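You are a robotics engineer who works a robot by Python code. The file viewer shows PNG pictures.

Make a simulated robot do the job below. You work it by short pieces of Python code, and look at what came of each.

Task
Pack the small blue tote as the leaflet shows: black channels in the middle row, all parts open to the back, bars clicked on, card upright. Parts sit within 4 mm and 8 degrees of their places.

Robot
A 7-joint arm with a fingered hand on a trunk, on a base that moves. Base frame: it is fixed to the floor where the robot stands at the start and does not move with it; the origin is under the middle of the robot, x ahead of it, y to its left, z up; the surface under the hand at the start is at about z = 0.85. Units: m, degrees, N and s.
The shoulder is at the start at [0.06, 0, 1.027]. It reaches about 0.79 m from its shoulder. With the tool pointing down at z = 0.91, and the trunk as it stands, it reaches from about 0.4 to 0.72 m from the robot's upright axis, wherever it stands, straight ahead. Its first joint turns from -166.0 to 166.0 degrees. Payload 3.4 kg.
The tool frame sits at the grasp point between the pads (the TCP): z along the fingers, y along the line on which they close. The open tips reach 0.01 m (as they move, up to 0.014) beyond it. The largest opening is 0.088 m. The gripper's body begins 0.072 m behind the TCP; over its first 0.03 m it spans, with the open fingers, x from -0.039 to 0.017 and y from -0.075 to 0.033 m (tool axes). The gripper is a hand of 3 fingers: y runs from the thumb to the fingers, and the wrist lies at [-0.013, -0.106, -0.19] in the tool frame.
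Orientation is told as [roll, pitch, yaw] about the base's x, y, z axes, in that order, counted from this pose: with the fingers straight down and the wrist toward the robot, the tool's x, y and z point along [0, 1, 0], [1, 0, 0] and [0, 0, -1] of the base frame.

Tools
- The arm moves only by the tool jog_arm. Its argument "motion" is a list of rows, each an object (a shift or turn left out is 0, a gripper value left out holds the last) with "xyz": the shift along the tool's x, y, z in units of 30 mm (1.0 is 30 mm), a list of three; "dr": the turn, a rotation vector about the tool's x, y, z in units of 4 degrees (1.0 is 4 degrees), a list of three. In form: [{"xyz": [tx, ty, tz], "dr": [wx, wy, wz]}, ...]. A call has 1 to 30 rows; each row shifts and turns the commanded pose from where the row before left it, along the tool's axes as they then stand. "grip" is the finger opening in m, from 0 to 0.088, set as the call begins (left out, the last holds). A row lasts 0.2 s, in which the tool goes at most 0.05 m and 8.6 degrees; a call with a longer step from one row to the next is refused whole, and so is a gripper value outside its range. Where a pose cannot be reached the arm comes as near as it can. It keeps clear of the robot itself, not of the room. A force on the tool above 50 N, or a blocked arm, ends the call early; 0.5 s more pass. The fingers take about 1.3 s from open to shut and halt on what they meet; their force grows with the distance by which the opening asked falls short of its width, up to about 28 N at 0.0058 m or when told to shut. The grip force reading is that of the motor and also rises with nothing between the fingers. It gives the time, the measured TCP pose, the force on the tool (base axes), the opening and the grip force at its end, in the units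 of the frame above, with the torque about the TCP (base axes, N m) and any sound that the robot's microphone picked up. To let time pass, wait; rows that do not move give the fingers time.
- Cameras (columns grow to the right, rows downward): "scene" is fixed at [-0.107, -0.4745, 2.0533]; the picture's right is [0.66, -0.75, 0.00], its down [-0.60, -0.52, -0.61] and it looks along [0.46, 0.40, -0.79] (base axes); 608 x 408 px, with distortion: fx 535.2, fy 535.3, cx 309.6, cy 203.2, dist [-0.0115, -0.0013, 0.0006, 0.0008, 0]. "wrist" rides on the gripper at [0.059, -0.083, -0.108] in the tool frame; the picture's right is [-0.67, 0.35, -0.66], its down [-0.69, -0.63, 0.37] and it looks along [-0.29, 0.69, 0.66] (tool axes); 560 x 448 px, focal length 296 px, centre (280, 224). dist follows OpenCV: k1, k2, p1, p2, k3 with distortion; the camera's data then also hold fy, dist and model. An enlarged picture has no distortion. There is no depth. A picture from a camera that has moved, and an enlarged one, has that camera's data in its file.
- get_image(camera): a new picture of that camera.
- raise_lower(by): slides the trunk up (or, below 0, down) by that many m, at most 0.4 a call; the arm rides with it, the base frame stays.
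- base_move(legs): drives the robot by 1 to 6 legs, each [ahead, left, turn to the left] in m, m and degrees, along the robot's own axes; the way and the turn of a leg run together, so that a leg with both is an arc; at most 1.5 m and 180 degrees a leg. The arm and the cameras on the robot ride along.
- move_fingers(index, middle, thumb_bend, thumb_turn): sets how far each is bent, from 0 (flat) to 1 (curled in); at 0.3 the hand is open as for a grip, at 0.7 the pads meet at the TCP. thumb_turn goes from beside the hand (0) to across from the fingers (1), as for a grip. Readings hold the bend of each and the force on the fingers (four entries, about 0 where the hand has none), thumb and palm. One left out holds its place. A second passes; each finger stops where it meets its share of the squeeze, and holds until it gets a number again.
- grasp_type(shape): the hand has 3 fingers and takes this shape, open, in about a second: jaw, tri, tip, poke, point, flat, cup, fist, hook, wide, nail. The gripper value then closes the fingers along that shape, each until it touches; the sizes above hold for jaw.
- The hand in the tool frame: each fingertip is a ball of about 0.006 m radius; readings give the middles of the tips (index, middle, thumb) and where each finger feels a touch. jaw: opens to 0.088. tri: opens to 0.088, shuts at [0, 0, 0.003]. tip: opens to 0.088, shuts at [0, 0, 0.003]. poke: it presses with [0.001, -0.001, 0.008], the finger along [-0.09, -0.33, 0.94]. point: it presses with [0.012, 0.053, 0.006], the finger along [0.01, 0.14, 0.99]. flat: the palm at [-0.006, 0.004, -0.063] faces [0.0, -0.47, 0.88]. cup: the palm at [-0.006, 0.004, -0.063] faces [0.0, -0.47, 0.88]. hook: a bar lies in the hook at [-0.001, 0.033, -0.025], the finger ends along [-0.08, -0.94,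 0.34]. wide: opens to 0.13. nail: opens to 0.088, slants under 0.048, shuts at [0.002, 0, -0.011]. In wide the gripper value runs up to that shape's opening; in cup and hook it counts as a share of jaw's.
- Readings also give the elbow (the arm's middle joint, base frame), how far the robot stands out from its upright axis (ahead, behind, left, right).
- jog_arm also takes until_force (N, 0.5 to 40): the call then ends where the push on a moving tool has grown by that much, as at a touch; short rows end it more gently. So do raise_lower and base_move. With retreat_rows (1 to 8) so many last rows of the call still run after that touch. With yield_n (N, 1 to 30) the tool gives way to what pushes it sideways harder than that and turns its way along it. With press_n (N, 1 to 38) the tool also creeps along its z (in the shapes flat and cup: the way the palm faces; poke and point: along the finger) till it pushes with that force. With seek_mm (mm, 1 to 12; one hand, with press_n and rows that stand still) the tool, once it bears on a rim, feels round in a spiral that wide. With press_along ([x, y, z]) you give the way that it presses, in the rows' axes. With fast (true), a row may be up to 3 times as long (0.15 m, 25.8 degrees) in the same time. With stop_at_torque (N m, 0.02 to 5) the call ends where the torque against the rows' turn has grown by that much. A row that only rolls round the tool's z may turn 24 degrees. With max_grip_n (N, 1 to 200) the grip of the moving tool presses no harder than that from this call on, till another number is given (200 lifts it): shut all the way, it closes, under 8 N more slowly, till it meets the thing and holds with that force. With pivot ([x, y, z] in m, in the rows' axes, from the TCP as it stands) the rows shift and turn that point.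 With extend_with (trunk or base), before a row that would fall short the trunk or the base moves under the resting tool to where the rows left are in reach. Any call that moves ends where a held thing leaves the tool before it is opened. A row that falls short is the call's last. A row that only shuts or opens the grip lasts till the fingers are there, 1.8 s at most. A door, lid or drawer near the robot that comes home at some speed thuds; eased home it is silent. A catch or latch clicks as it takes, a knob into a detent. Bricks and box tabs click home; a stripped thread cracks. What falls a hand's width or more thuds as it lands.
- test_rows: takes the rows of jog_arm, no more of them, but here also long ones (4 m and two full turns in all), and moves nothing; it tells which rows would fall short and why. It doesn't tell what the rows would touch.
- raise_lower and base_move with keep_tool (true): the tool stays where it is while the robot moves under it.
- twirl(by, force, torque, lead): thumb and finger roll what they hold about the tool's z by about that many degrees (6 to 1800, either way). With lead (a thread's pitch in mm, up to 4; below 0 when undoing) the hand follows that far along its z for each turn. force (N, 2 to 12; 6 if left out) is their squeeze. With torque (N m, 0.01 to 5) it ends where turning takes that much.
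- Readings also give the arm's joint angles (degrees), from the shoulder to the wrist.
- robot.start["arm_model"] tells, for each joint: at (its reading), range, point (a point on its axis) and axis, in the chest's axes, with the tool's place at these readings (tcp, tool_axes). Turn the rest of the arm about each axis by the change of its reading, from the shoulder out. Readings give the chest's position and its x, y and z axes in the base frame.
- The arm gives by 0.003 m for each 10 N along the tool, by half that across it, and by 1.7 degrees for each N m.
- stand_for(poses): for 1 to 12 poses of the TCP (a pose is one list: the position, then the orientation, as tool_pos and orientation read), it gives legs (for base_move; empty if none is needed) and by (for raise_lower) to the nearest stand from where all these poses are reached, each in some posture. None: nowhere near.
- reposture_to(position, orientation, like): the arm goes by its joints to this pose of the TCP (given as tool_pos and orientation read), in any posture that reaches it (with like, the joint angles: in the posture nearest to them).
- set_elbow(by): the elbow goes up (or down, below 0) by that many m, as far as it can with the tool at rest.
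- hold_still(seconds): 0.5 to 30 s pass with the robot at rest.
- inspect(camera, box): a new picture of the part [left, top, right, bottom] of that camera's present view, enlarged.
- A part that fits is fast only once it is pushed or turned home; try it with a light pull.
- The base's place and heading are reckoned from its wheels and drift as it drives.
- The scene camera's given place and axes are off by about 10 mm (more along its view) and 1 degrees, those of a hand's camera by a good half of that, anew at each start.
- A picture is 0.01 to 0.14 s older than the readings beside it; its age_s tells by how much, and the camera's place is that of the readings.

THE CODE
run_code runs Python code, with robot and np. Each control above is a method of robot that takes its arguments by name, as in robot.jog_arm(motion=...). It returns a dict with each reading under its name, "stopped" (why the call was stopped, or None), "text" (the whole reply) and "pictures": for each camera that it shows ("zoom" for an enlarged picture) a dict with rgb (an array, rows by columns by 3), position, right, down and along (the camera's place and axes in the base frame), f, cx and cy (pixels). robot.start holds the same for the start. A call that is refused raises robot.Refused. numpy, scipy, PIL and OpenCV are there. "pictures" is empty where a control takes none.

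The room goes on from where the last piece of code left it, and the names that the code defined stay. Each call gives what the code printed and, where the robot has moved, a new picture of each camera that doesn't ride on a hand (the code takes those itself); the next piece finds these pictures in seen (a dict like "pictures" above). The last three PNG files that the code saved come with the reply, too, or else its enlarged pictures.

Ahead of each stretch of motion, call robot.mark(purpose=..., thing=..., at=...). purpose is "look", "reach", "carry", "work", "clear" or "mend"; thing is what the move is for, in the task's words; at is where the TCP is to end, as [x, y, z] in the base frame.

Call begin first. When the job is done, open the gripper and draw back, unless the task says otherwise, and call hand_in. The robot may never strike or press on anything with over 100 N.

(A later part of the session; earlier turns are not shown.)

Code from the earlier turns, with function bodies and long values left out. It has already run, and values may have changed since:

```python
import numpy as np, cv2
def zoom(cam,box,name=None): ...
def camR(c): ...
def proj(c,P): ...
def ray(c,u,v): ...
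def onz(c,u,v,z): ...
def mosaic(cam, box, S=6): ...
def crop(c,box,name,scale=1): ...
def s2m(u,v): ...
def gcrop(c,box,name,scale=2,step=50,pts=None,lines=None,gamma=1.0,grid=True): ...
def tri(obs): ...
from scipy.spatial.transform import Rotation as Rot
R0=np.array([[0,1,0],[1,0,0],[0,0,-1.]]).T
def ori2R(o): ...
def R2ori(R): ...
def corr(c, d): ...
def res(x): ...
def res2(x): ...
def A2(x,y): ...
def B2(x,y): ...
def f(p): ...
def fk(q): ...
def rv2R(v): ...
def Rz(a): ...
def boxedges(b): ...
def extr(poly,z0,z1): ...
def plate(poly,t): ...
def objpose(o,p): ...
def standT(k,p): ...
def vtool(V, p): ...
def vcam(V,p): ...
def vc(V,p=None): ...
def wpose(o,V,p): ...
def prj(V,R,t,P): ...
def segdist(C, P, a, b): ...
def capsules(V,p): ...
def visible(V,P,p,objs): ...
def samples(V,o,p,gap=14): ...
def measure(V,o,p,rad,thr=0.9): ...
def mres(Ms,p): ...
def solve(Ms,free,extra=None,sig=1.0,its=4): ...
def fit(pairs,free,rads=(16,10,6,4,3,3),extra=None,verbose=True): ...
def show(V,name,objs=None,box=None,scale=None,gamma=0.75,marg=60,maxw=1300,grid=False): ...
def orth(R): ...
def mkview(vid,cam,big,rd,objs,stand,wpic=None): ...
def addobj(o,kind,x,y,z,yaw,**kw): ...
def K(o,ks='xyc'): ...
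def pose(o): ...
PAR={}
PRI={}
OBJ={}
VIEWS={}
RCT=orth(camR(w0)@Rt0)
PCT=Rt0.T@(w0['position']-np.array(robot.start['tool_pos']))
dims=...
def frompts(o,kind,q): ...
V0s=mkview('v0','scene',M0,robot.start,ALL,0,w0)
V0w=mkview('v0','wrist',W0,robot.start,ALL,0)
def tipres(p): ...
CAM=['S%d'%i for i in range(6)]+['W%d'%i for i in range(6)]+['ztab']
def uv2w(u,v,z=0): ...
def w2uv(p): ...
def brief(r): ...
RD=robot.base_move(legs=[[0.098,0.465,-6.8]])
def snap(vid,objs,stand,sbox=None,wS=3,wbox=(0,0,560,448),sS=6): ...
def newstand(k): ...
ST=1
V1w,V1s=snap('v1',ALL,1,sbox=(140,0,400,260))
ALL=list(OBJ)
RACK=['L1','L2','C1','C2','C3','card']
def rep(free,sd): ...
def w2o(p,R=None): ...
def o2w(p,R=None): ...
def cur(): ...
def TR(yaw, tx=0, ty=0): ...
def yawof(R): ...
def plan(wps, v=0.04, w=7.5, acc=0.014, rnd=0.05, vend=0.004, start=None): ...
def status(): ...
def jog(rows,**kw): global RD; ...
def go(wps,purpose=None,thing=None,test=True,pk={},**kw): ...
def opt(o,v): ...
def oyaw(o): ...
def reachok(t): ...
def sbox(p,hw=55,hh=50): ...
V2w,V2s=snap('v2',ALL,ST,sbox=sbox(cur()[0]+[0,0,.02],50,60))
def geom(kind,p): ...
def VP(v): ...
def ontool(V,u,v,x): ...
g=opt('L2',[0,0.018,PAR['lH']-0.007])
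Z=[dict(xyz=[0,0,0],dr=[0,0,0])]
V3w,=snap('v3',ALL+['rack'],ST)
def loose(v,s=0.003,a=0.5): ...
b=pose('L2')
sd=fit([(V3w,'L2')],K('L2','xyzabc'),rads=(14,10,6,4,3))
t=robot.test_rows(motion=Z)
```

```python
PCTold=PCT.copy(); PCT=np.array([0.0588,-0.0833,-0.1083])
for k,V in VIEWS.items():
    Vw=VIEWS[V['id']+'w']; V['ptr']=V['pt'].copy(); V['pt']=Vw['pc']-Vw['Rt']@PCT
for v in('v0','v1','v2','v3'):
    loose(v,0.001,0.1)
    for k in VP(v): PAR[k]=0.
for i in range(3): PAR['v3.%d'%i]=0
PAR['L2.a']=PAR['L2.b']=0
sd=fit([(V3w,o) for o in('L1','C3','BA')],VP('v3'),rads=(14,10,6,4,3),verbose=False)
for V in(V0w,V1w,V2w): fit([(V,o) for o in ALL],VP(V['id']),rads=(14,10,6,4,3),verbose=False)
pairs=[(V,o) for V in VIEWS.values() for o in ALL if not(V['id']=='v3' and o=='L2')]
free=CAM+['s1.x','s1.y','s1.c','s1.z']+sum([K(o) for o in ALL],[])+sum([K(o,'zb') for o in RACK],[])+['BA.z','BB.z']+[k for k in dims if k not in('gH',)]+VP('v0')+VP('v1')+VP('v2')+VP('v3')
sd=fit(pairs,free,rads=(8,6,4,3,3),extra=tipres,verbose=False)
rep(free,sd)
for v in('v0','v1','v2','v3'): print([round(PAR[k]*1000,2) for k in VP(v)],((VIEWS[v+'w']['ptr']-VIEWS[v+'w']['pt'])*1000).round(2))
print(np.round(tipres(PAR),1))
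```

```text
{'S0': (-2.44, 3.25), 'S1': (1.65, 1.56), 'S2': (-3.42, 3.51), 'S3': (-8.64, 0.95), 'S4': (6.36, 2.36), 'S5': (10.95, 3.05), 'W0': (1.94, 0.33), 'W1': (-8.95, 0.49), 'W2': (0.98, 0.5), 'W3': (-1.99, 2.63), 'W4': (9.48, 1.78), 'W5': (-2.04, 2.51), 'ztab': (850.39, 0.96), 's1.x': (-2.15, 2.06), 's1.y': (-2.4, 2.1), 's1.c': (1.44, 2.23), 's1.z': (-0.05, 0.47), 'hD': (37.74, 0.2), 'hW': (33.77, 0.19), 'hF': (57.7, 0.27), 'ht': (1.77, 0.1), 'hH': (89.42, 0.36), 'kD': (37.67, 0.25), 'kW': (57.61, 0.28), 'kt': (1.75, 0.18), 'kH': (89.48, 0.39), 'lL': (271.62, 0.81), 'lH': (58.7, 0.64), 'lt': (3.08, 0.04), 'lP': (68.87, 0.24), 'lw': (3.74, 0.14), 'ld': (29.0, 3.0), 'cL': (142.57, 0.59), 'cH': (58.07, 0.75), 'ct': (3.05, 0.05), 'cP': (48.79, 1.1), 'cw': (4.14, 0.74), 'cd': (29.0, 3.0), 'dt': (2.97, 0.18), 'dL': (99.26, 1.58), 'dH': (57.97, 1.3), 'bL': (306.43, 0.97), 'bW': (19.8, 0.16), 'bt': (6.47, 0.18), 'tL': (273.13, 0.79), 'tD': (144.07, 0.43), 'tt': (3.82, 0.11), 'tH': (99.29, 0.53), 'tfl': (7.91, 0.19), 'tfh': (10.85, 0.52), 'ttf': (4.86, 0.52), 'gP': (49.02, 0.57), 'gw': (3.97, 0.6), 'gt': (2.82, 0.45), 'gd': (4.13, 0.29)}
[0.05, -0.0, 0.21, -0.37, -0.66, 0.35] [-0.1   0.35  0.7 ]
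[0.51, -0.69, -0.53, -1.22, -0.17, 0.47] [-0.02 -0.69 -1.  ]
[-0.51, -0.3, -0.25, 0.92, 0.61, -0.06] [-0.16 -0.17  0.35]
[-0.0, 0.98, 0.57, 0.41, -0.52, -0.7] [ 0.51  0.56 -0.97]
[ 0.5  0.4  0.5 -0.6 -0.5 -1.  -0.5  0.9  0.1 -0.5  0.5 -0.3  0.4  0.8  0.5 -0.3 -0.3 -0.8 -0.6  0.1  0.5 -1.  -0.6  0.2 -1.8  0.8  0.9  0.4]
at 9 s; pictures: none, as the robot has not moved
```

```python
src3=r'''
_mk0=mkview if '_mk0' not in globals() else _mk0
def mkview(vid,cam,big,rd,objs,stand,wpic=None):
    V=_mk0(vid,cam,big,rd,objs,stand,wpic); w=big if cam=='wrist' else wpic
    V['pt']=0.5*(V['pt']+np.array(w['position'])-V['Rt']@PCT); loose(vid,0.0008,0.1); return V
def meas():
    w=robot.get_image(camera='wrist')['pictures']['wrist']; R=orth(camR(w)).T@RCT
    return o2w(0.5*(np.array(RD['tool_pos'])+w['position']-R@PCT),R)
def cur(): return CUR[0].copy(),CUR[1].copy()
def setcur(V=None):
    global CUR
    if V is None: CUR=meas()
    else: R,p=vtool(V,PAR); CUR=(p,R)
def status():
    p,R=meas(); r=RD
    print('stopped',r['stopped'],'t',r['time_s'],'world',(p*1000).round(1),'ori',R2ori(R).round(2),'F',r['force'],'T',r['ft_torque'],'w',r['gripper_width'],r['grip_force'],'ff',r['finger forces'],'q',r['joint angles'],'chest',r['chest position'][2],{k:r[k] for k in r if k not in robot.start and 'joints allow' not in k})
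def go(wps,purpose=None,thing=None,test=True,pk={},**kw):
    global CUR
    rows,tr=plan(wps,**pk)
    if len(rows)>30: raise Exception('too many rows %d'%len(rows))
    if test:
        t=robot.test_rows(motion=rows)
        if not reachok(t): print(t['text']); raise Exception('falls short')
    if purpose: robot.mark(purpose=purpose,thing=thing,at=[round(float(a),4) for a in w2o(tr[-1][0])])
    jog(rows,**kw); p,R=meas(); e=p-tr[-1][0]
    print('  rows',len(rows),'miss',(e*1000).round(2),np.degrees(Rot.from_matrix(R@tr[-1][1].T).as_rotvec()).round(2))
    CUR=(p,R) if (RD['stopped'] or np.linalg.norm(e)>0.003) else (tr[-1][0],R)
    return RD
def hold(o,h,Rt=None,pt=None):
    if Rt is None: pt,Rt=cur()
    R,t=objpose(o,PAR); q=Rt.T@(t-pt); addobj(h,OBJ[o]['kind'],*q,0,held=True,R0=Rt.T@R)
def setobj(o,kind,R,t):
    c,a,b=Rot.from_matrix(R).as_euler('ZXY'); addobj(o,kind,t[0],t[1],t[2]-PAR['ztab'],np.degrees(c)); PAR[o+'.a']=a; PAR[o+'.b']=b
def toolfor(h,R,t):
    # tool pose that puts held part h at pose R,t
    Rh,th=objpose(h,PAR); Rt=R@Rh.T; return t-Rt@th,Rt
def intote(x,y,z,yaw=0):
    R,t=objpose('tote',PAR); return R@Rz(np.radians(yaw)),t+R@np.array([x,y,z])
def rel(o,V=None,yaw=0):
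    R,t=objpose('tote',PAR); Ro,to=wpose(o,V,PAR)
    return ((R.T@(to-t))*1000).round(2),np.degrees(Rot.from_matrix(R.T@Ro@Rz(np.radians(yaw)).T).as_rotvec()).round(2)
NV=[10]
def look(objs,scene=False,**kw):
    NV[0]+=1
    return snap('v%d'%NV[0],objs,ST,sbox=(scene if isinstance(scene,tuple) else sbox(cur()[0])) if scene else None,**kw)
'''
open('movelib2.py','w').write(src3); exec(src3)
for V in VIEWS.values():
    d=0.5*(V['ptr']-V['pt']); V['pt']=V['pt']+d
    if V['cam']=='wrist':
        for i in range(3): PAR[V['id']+'.%d'%i]-=d[i]
        loose(V['id'],0.0007,0.1)
sd=fit(pairs,free,rads=(4,3),extra=tipres,verbose=False)
keep={k:PAR[k] for k in K('L2','xyzabc')}
fit([(V3w,'L2')],K('L2','xyzabc'),rads=(8,6,4,3)); setcur(V3w); hold('L2','L2h'); PAR.update(keep)
print(pose('L2h'),np.degrees(Rot.from_matrix(OBJ['L2h']['R0']@R0).as_rotvec()))
p0,Rc=cur()
ph,Rh=toolfor('L2h',*intote(PAR['gP']/2,0,PAR['tH']+0.012))
print(ph,R2ori(Rh))
go([(p0+[0,0,0.035],None)],'carry','long divider',pk=dict(v=0.015,acc=0.008,vend=0.012))
```

```text
v3 wrist L2 n 221 inl 208 med 0.07
[-16.09  -1.66  50.88   0.     0.     0.  ] [ 0.1993  0.5642 -0.0434]
[0.5361 0.2419 1.0123] [-0.5642 -0.1996 -7.0693]
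stopped None t 10.5 world [694.1 554.8 942.6] ori [-0.18  0.11 -7.09] F [0.2, 0.1, -0.1] T [0.03, 0.04, 0.0] w 0.0001 28.5 ff [16.2, 9.8, 0.1, 0.0, 26.1, 0.0] q [-18.7, 22.4, 1.9, 96.8, -28.2, 28.6, 41.8] chest 1.0263 {'touch': [[0.0044, 0.0003, 0.0028], [-0.008, 0.001, 0.0029], [-0.0008, -0.0028, 0.0022]]}
  rows 4 miss [-1.34  0.52  1.21] [-0.    0.2  -0.07]
at 10 s; pictures: scene
```

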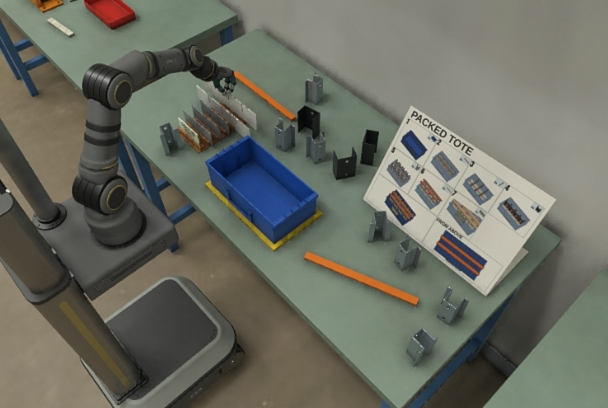

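```python
p0,Rc=cur()
go([([p0[0],p0[1],1.04],None),([ph[0],ph[1],1.04],Rh),(ph,None)],'carry','long divider')
STAT=[o for o in ALL if o!='L2']+['rack']
Vw,Vs=look(STAT+['L2h'],scene=(195,110,335,260))
show(Vw,'a1.png',box=(0,0,1680,1344),maxw=1680); show(Vs,'a2.png',box=(0,0,840,900),maxw=1400)
```

```text
stopped None t 14.6 world [ 535.2  243.3 1010. ] ori [-0.05  0.08 -7.06] F [0.3, 0.0, 0.1] T [0.01, 0.0, 0.01] w 0.0001 28.0 ff [16.7, 10.0, 0.0, 0.1, 26.5, 0.1] q [12.5, -1.9, -21.0, 114.5, 30.1, 39.2, -52.0] chest 1.0256 {'touch': [[0.0049, 0.001, 0.0029], [-0.0083, 0.0001, 0.0033], [0.0, -0.0023, 0.0016]]}
  rows 16 miss [-0.89  1.36 -2.25] [0.54 0.21 0.01]
at 15 s; pictures: scene, a1.png, a2.png
```

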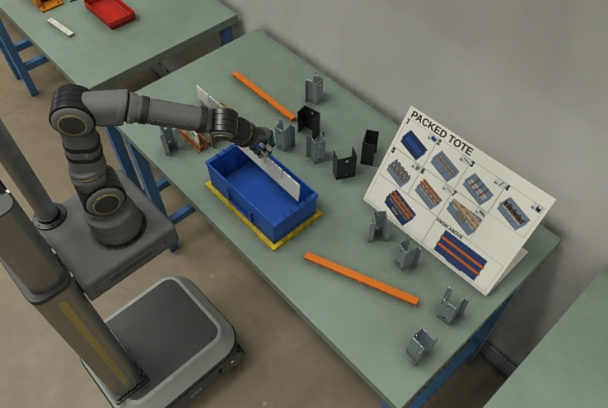

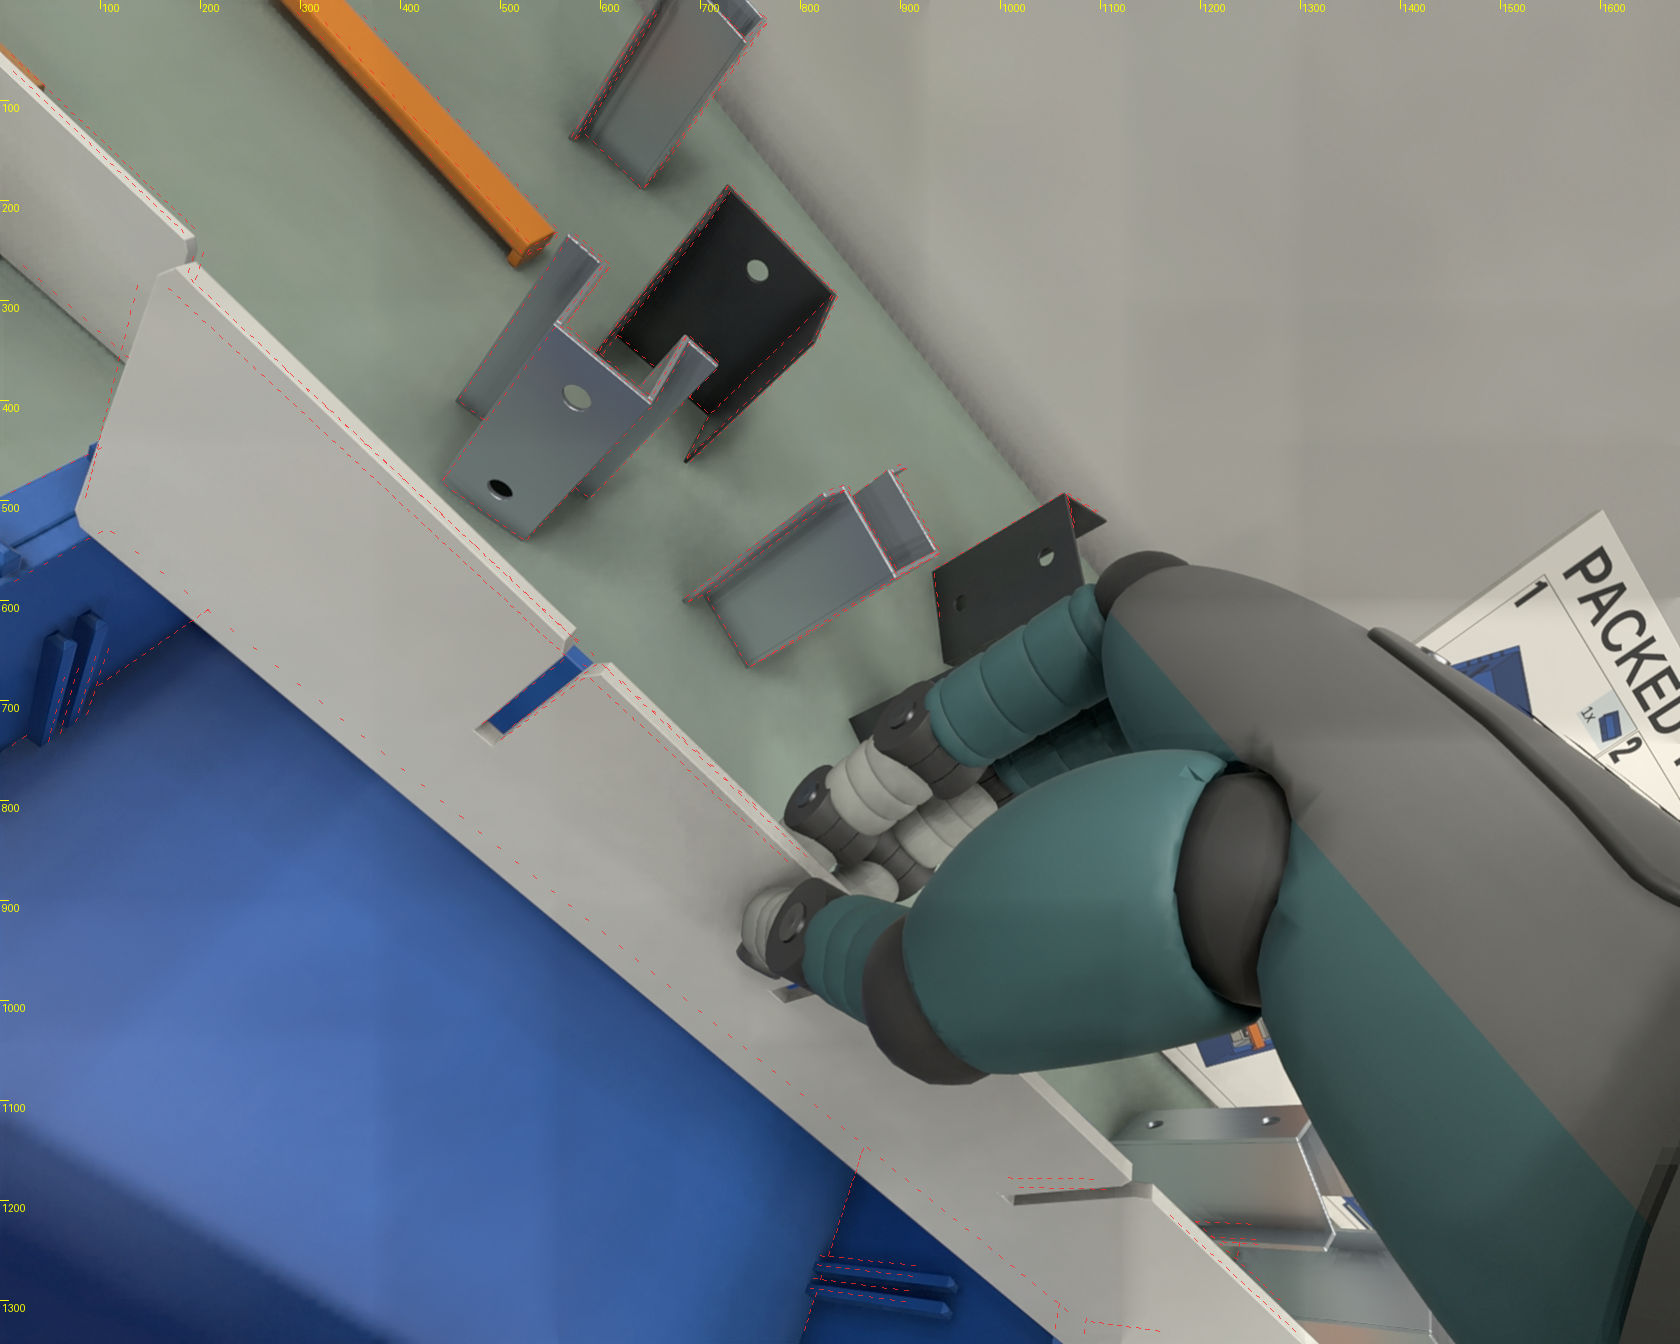

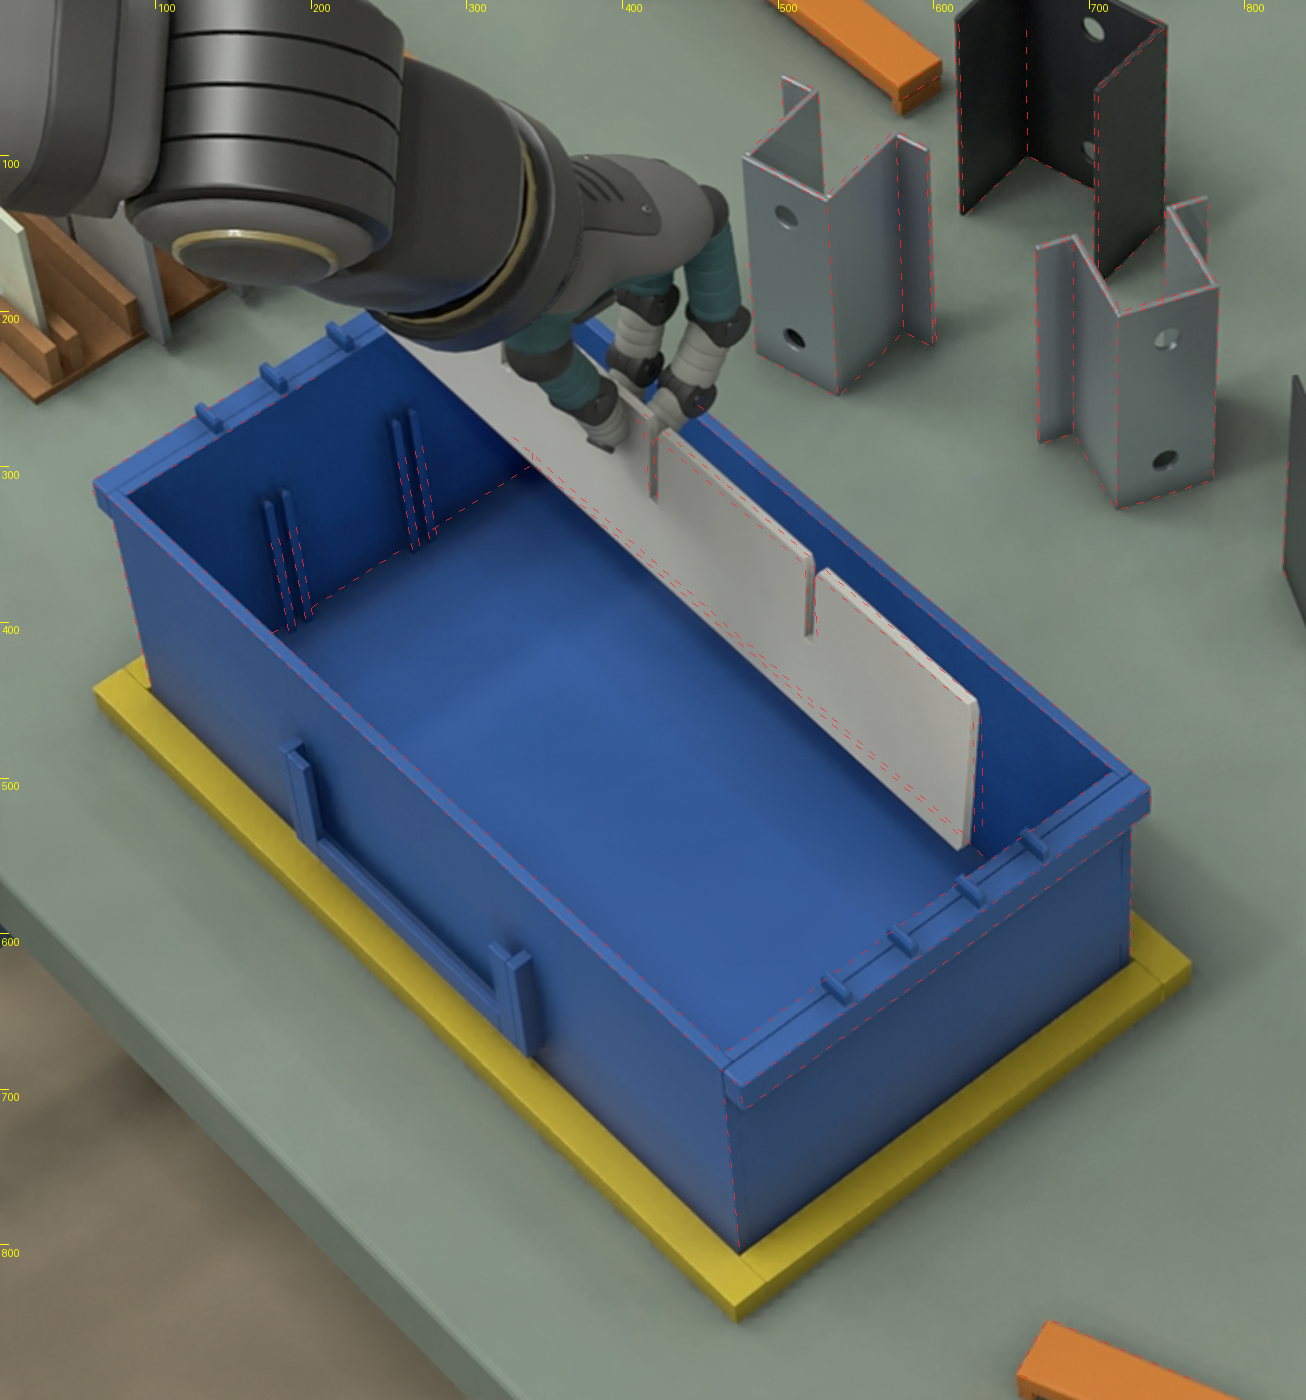

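```python
vid=Vw['id']
fit([(Vw,o) for o in('G2','G3','G4','K1','K3','BA','L1','tote')],VP(vid),rads=(10,6,4,3),verbose=False)
# start from a tilt about the pinch line
def tilt_in_hand(h,rv,piv=(0,0,0.003)):
    R,t=objpose(h,PAR); Q=rv2R(np.radians(rv)); t=Q@(t-piv)+piv; addobj(h,OBJ[h]['kind'],*t,0,held=True,R0=Q@R)
tilt_in_hand('L2h',(5,0,0))
fit([(Vw,'L2h'),(Vs,'L2h')],K('L2h','xyzabc'),rads=(24,16,10,6,4,3))
CAL=[V0w,V0s,V1w,V1s,V2w,V2s,V3w,Vw,Vs]
pairs=[(V,o) for V in CAL for o in V['objs'] if o!='rack' and not(V['id']=='v3' and o=='L2')]
free=CAM+['s1.x','s1.y','s1.c','s1.z']+sum([K(o) for o in ALL],[])+sum([K(o,'zb') for o in RACK],[])+['BA.z','BB.z']+[k for k in dims if k not in('gH',)]+sum([VP(v) for v in set(V['id'] for V in CAL)],[])+K('L2h','xyzabc')
sd=fit(pairs,free,rads=(6,4,3,3),extra=tipres,verbose=False)
rep(free,sd)
for v in sorted(set(V['id'] for V in CAL)): print(v,[round(PAR[k]*1000,2) for k in VP(v)])
print(rel('L2h',Vw),pose('L2h'),pose('tote'))
show(Vw,'a1.png',objs=['tote','L2h'],box=(0,200,1400,1344),maxw=1400); show(Vs,'a2.png',objs=['tote','L2h'],maxw=1400)
```

```text
v11 wrist L2h n 246 inl 236 med 0.21
  v11 scene L2h n 91 inl 91 med 0.40
{'S0': (-5.32, 2.43), 'S1': (2.13, 1.25), 'S2': (-3.92, 2.5), 'S3': (-8.33, 0.79), 'S4': (8.4, 1.76), 'S5': (13.19, 2.27), 'W0': (1.91, 0.29), 'W1': (-9.24, 0.37), 'W2': (0.99, 0.42), 'W3': (-3.78, 1.8), 'W4': (10.42, 1.38), 'W5': (0.12, 1.67), 'ztab': (850.23, 0.77), 's1.x': (-0.61, 1.33), 's1.y': (-2.72, 1.38), 's1.c': (1.85, 2.03), 's1.z': (0.03, 0.44), 'hD': (37.78, 0.16), 'hW': (33.86, 0.15), 'hF': (57.7, 0.22), 'ht': (1.81, 0.09), 'hH': (89.42, 0.27), 'kD': (37.69, 0.23), 'kW': (57.61, 0.22), 'kt': (1.76, 0.15), 'kH': (89.58, 0.3), 'lL': (271.78, 0.59), 'lH': (59.12, 0.48), 'lt': (3.09, 0.04), 'lP':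 (68.92, 0.17), 'lw': (3.73, 0.11), 'ld': (29.0, 3.0), 'cL': (142.64, 0.52), 'cH': (58.04, 0.73), 'ct': (3.05, 0.05), 'cP': (48.8, 1.1), 'cw': (4.15, 0.74), 'cd': (29.0, 3.0), 'dt': (2.97, 0.18), 'dL': (99.26, 1.57), 'dH': (57.95, 1.28), 'bL': (306.41, 0.73), 'bW': (19.79, 0.15), 'bt': (6.53, 0.17), 'tL': (273.22, 0.56), 'tD': (144.11, 0.32), 'tt': (3.81, 0.1), 'tH': (99.54, 0.41), 'tfl': (7.91, 0.16), 'tfh': (11.19, 0.41), 'ttf': (5.05, 0.39), 'gP': (48.99, 0.35), 'gw': (3.75, 0.29), 'gt': (2.85, 0.21), 'gd': (4.21, 0.19)}
v0 [0.04, -0.02, -0.05, -0.44, -0.59, 0.53]
v1 [0.3, -0.18, -0.16, -1.05, -0.26, 0.38]
v11 [0.4, -0.28, 0.19, -0.3, -0.48, -0.21]
v2 [-0.39, -0.25, -0.67, 0.95, 0.83, -0.3]
v3 [-0.21, 0.64, 0.74, 0.57, -0.3, -0.86]
(array([ 20.03,   1.08, 109.15]), array([ 0.08,  5.42, -1.14])) [-16.15  -6.52  50.89  -0.36   0.17  -1.31] [508.52 228.42   0.     0.     0.    -7.19]
at 15 s; pictures: a1.png, a2.png
```

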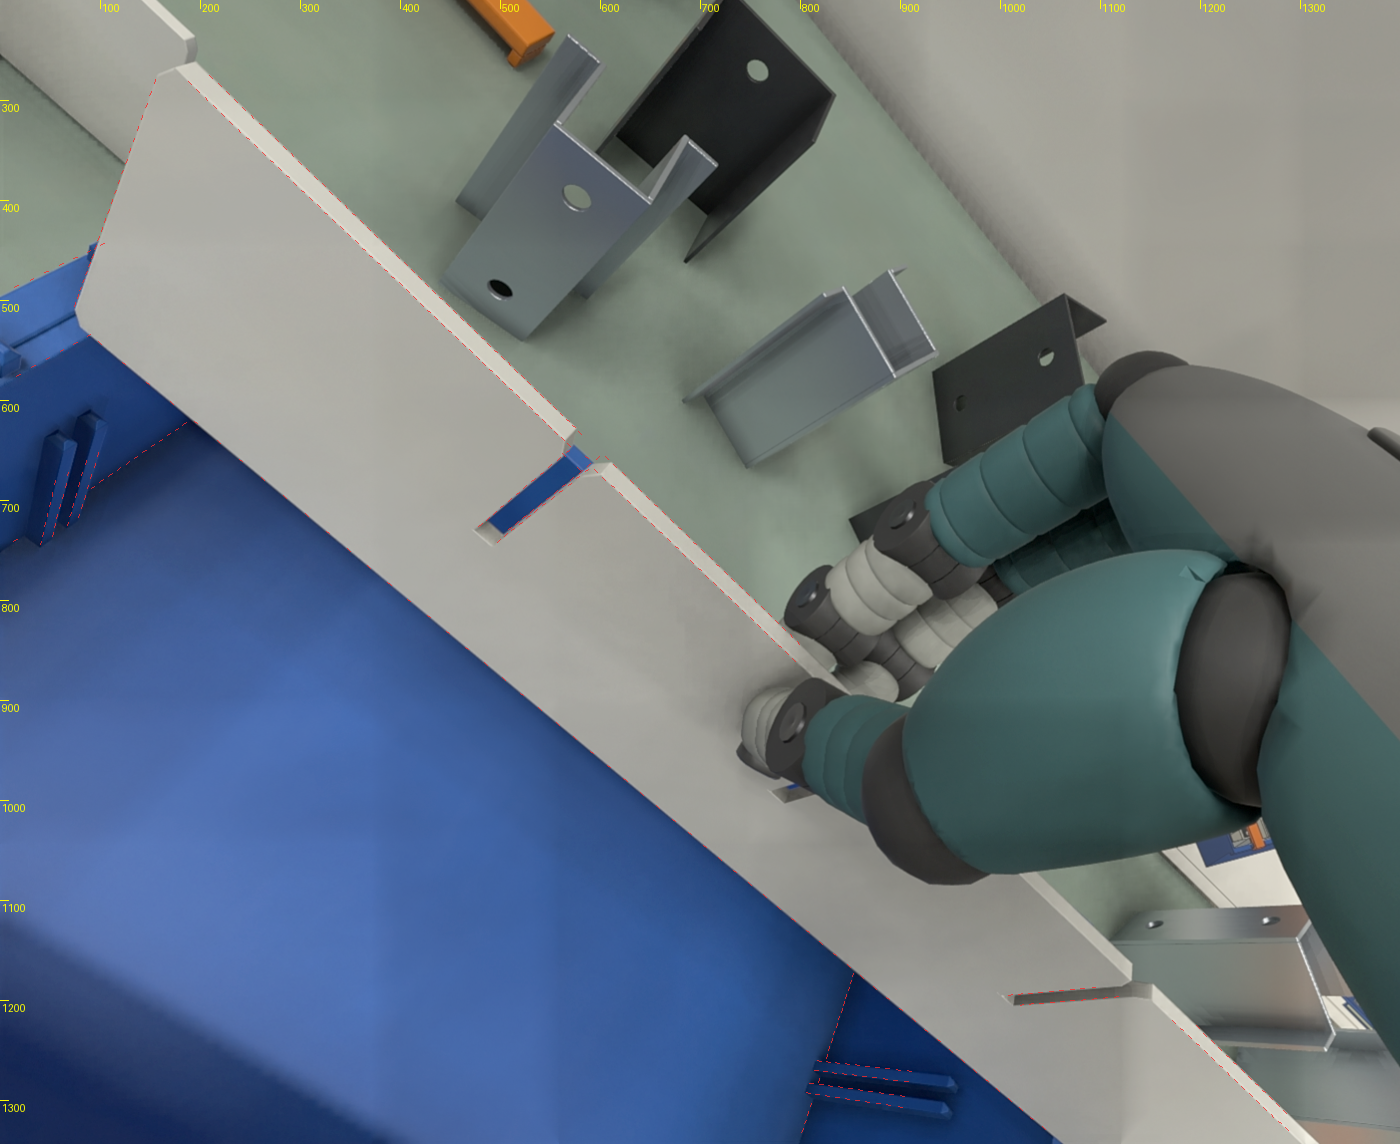

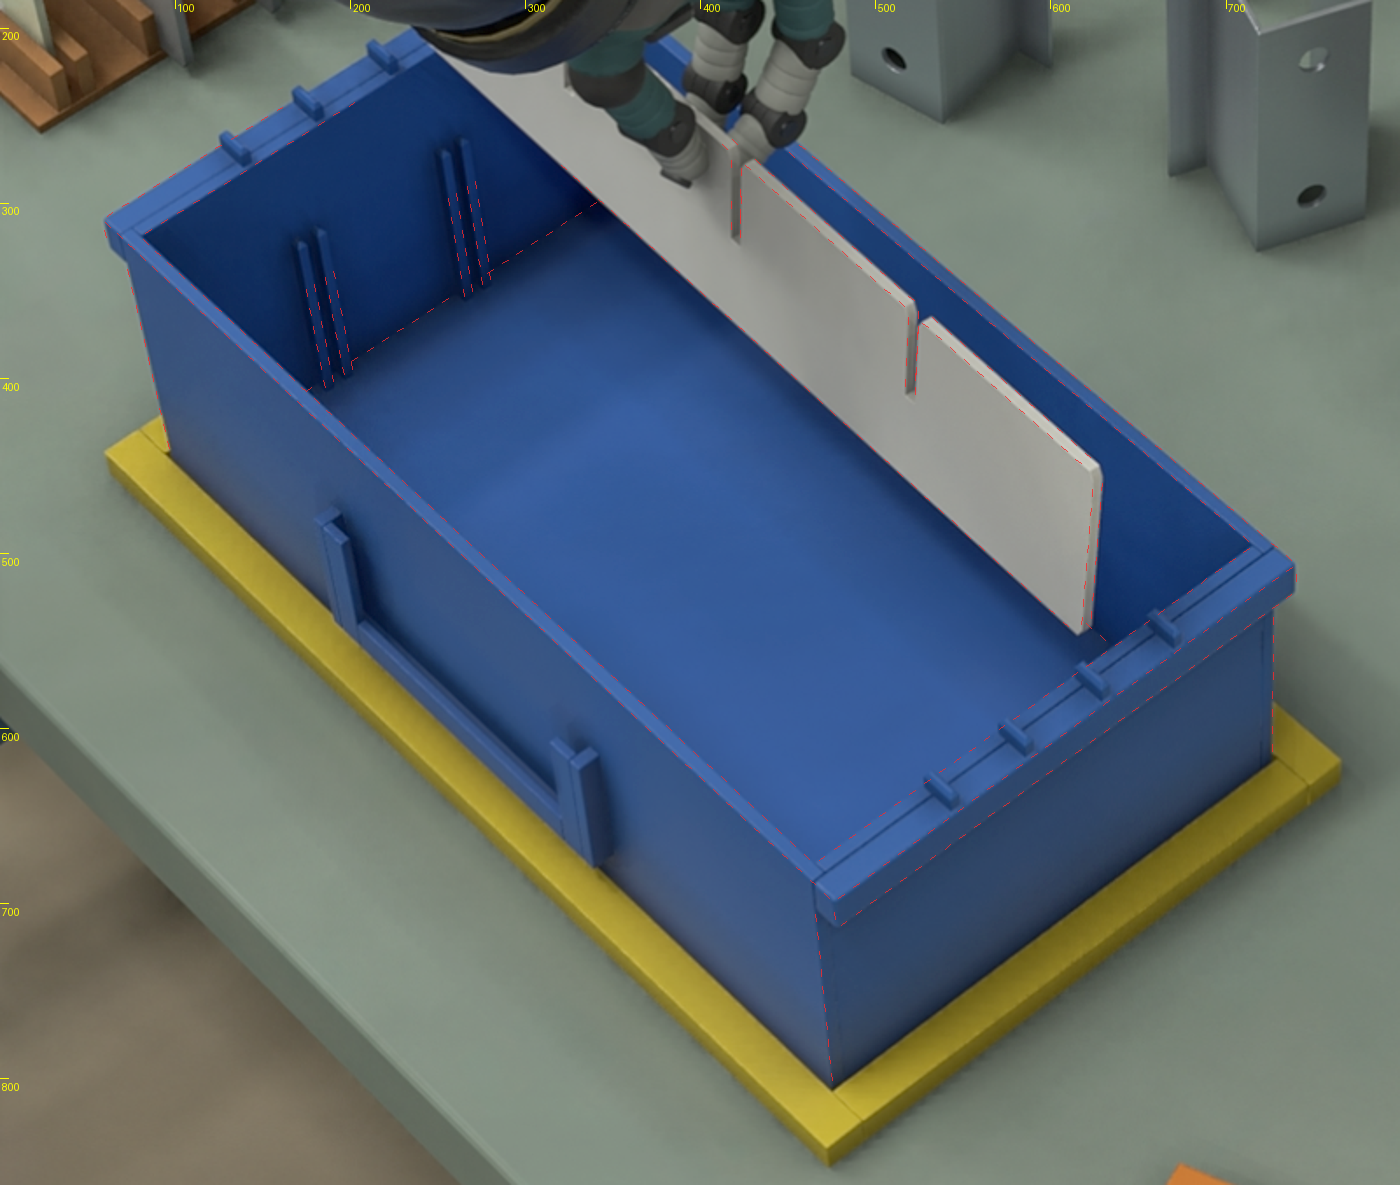

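```python
setcur(Vw); PAR['gH']=0.064
xg=PAR['gP']/2
wp=[toolfor('L2h',*intote(xg,0,z)) for z in(0.106,0.069)]
go(wp,'carry','long divider',pk=dict(v=0.008,w=2,acc=0.004,rnd=0.003,vend=0.003),until_force=5)
Vw,Vs=look(STAT+['L2h'],scene=(195,110,335,260))
def locate(Vs_,held,refs,rads=(12,8,5,3,3),verbose=True,more=[]):
    Vw=Vs_[0]; fr=VP(Vw['id'])+(K(held,'xyzabc') if held else [])+more
    pr=[(Vw,o) for o in refs]+([(V,held) for V in Vs_] if held else [])
    loose(Vw['id'],0.001,0.12); sd=fit(pr,fr,rads=rads,verbose=verbose); setcur(Vw)
    print('view corr',[round(PAR[k]*1000,2) for k in VP(Vw['id'])]); return sd
locate([Vw,Vs],'L2h',['tote','G3','G4','K1','G2','BA','L1'])
print(rel('L2h',Vw),pose('L2h'))
show(Vw,'a1.png',objs=['tote','L2h'],box=(0,100,1400,1344),maxw=1400); show(Vs,'a2.png',objs=['tote','L2h'],maxw=1200)
```

```text
stopped stopped in row 9: the force on the tool changed by as much as was asked; the commanded pose now lies on the row's line, as far along as the tool got t 17.1 world [539.4 242.3 985.3] ori [-0.44 -5.82 -5.75] F [0.6, 3.4, 1.6] T [-0.04, 0.02, 0.02] w 0.0001 27.8 ff [16.2, 10.5, 0.1, 0.0, 26.6, 0.0] q [12.4, -1.6, -23.1, 121.3, 46.8, 32.4, -71.0] chest 1.0256 {'touch': [[0.0054, 0.0019, 0.0022], [-0.0092, 0.0004, 0.0019], [0.0001, -0.0026, 0.0027]], 'stopped in row 9': "the force on the tool changed by as much as was asked; the commanded pose now lies on the row's line, as far along as the tool got"}
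  rows 10 miss [ 3.19  0.92 14.81] [-0.27 -0.43  0.13]
  v12 wrist tote n 147 inl 79 med 0.39
  v12 wrist G3 n 113 inl 107 med 0.39
  v12 wrist G4 n 116 inl 107 med 0.36
  v12 wrist K1 n 108 inl 88 med 0.33
  v12 wrist G2 n 92 inl 76 med 0.29
  v12 wrist BA n 68 inl 66 med 0.34
  v12 wrist L1 n 61 inl 58 med 0.37
  v12 wrist L2h n 232 inl 98 med 1.00
  v12 scene L2h n 77 inl 56 med 0.72
view corr [-0.22, 0.06, -0.56, 0.09, 1.22, 1.28]
(array([26.45, -2.04, 86.55]), array([-4.68,  0.91, -0.46])) [-19.33  -7.55  47.55  -4.8    1.52  -1.96]
at 17 s; pictures: scene, a1.png, a2.png
```

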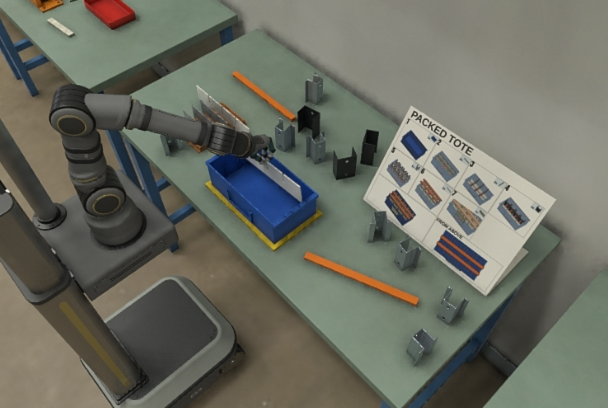

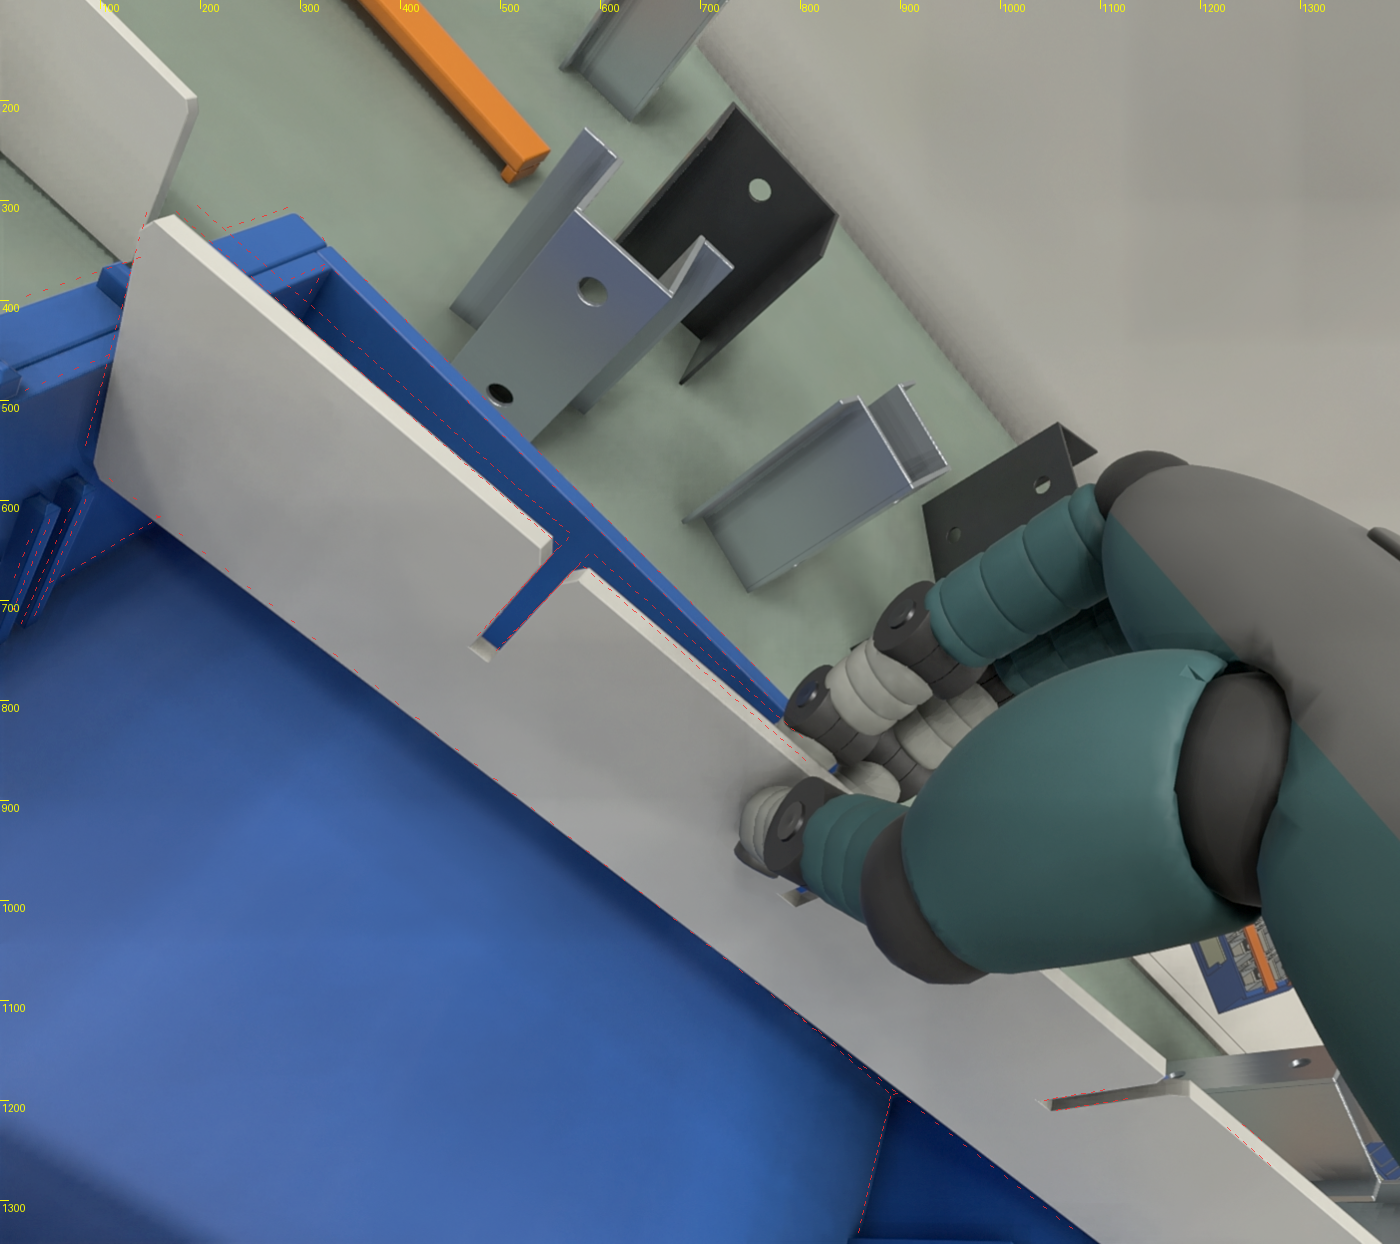

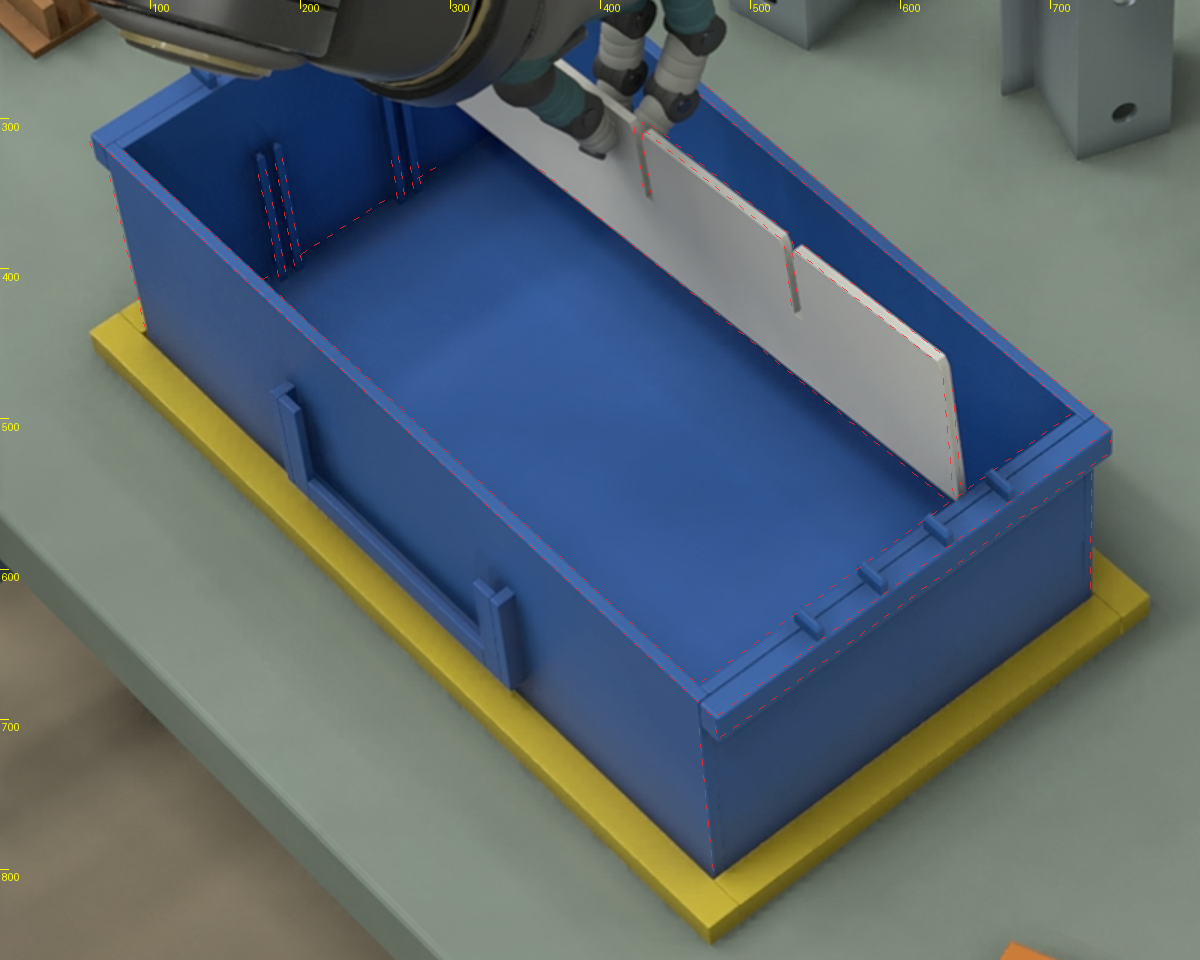

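```python
def copyobj(a,b):
    OBJ[b]=dict(OBJ[a])
    for k in 'xyzabc': PAR[b+'.'+k]=PAR[a+'.'+k]
copyobj('tote','tote0')
for V in CAL: V['objs']=['tote0' if o=='tote' else o for o in V['objs']]
sd=fit([(Vs,'tote')],K('tote'),rads=(6,4,3,3)); print(pose('tote')-pose('tote0'))
tilt_in_hand('L2h',(0,0,0))
locate([Vw,Vs],'L2h',['tote','G3','G4','K1','G2','BA','L1'],rads=(40,30,20,12,8,5,3,3))
sd=fit([(Vs,'tote'),(Vw,'tote')],K('tote','xyzabc'),rads=(6,4,3,3)); print(pose('tote')-pose('tote0'))
print(rel('L2h',Vw),pose('L2h'))
show(Vw,'a1.png',objs=['tote','L2h'],box=(0,100,1400,1344),maxw=1400); show(Vs,'a2.png',objs=['tote','L2h'],box=(500,350,780,650),maxw=1000)
```

```text
v12 scene tote n 251 inl 250 med 0.18
[-0.26 -0.97  0.    0.    0.    0.  ]
  v12 wrist tote n 156 inl 141 med 0.23
  v12 wrist G3 n 113 inl 106 med 0.40
  v12 wrist G4 n 116 inl 107 med 0.29
  v12 wrist K1 n 108 inl 85 med 0.32
  v12 wrist G2 n 92 inl 75 med 0.25
  v12 wrist BA n 68 inl 66 med 0.31
  v12 wrist L1 n 63 inl 59 med 0.20
  v12 wrist L2h n 226 inl 163 med 0.16
  v12 scene L2h n 79 inl 42 med 0.54
view corr [-0.35, 0.04, -0.47, -0.14, 1.18, 1.39]
  v12 scene tote n 250 inl 249 med 0.19
  v12 wrist tote n 156 inl 141 med 0.21
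[-0.24 -0.93 -0.01  0.02  0.   -0.01]
(array([25.98, -1.82, 87.86]), array([-5.82,  1.93, -0.56])) [-20.04  -7.91  46.32  -1.11   1.03  -0.08]
at 17 s; pictures: a1.png, a2.png
```

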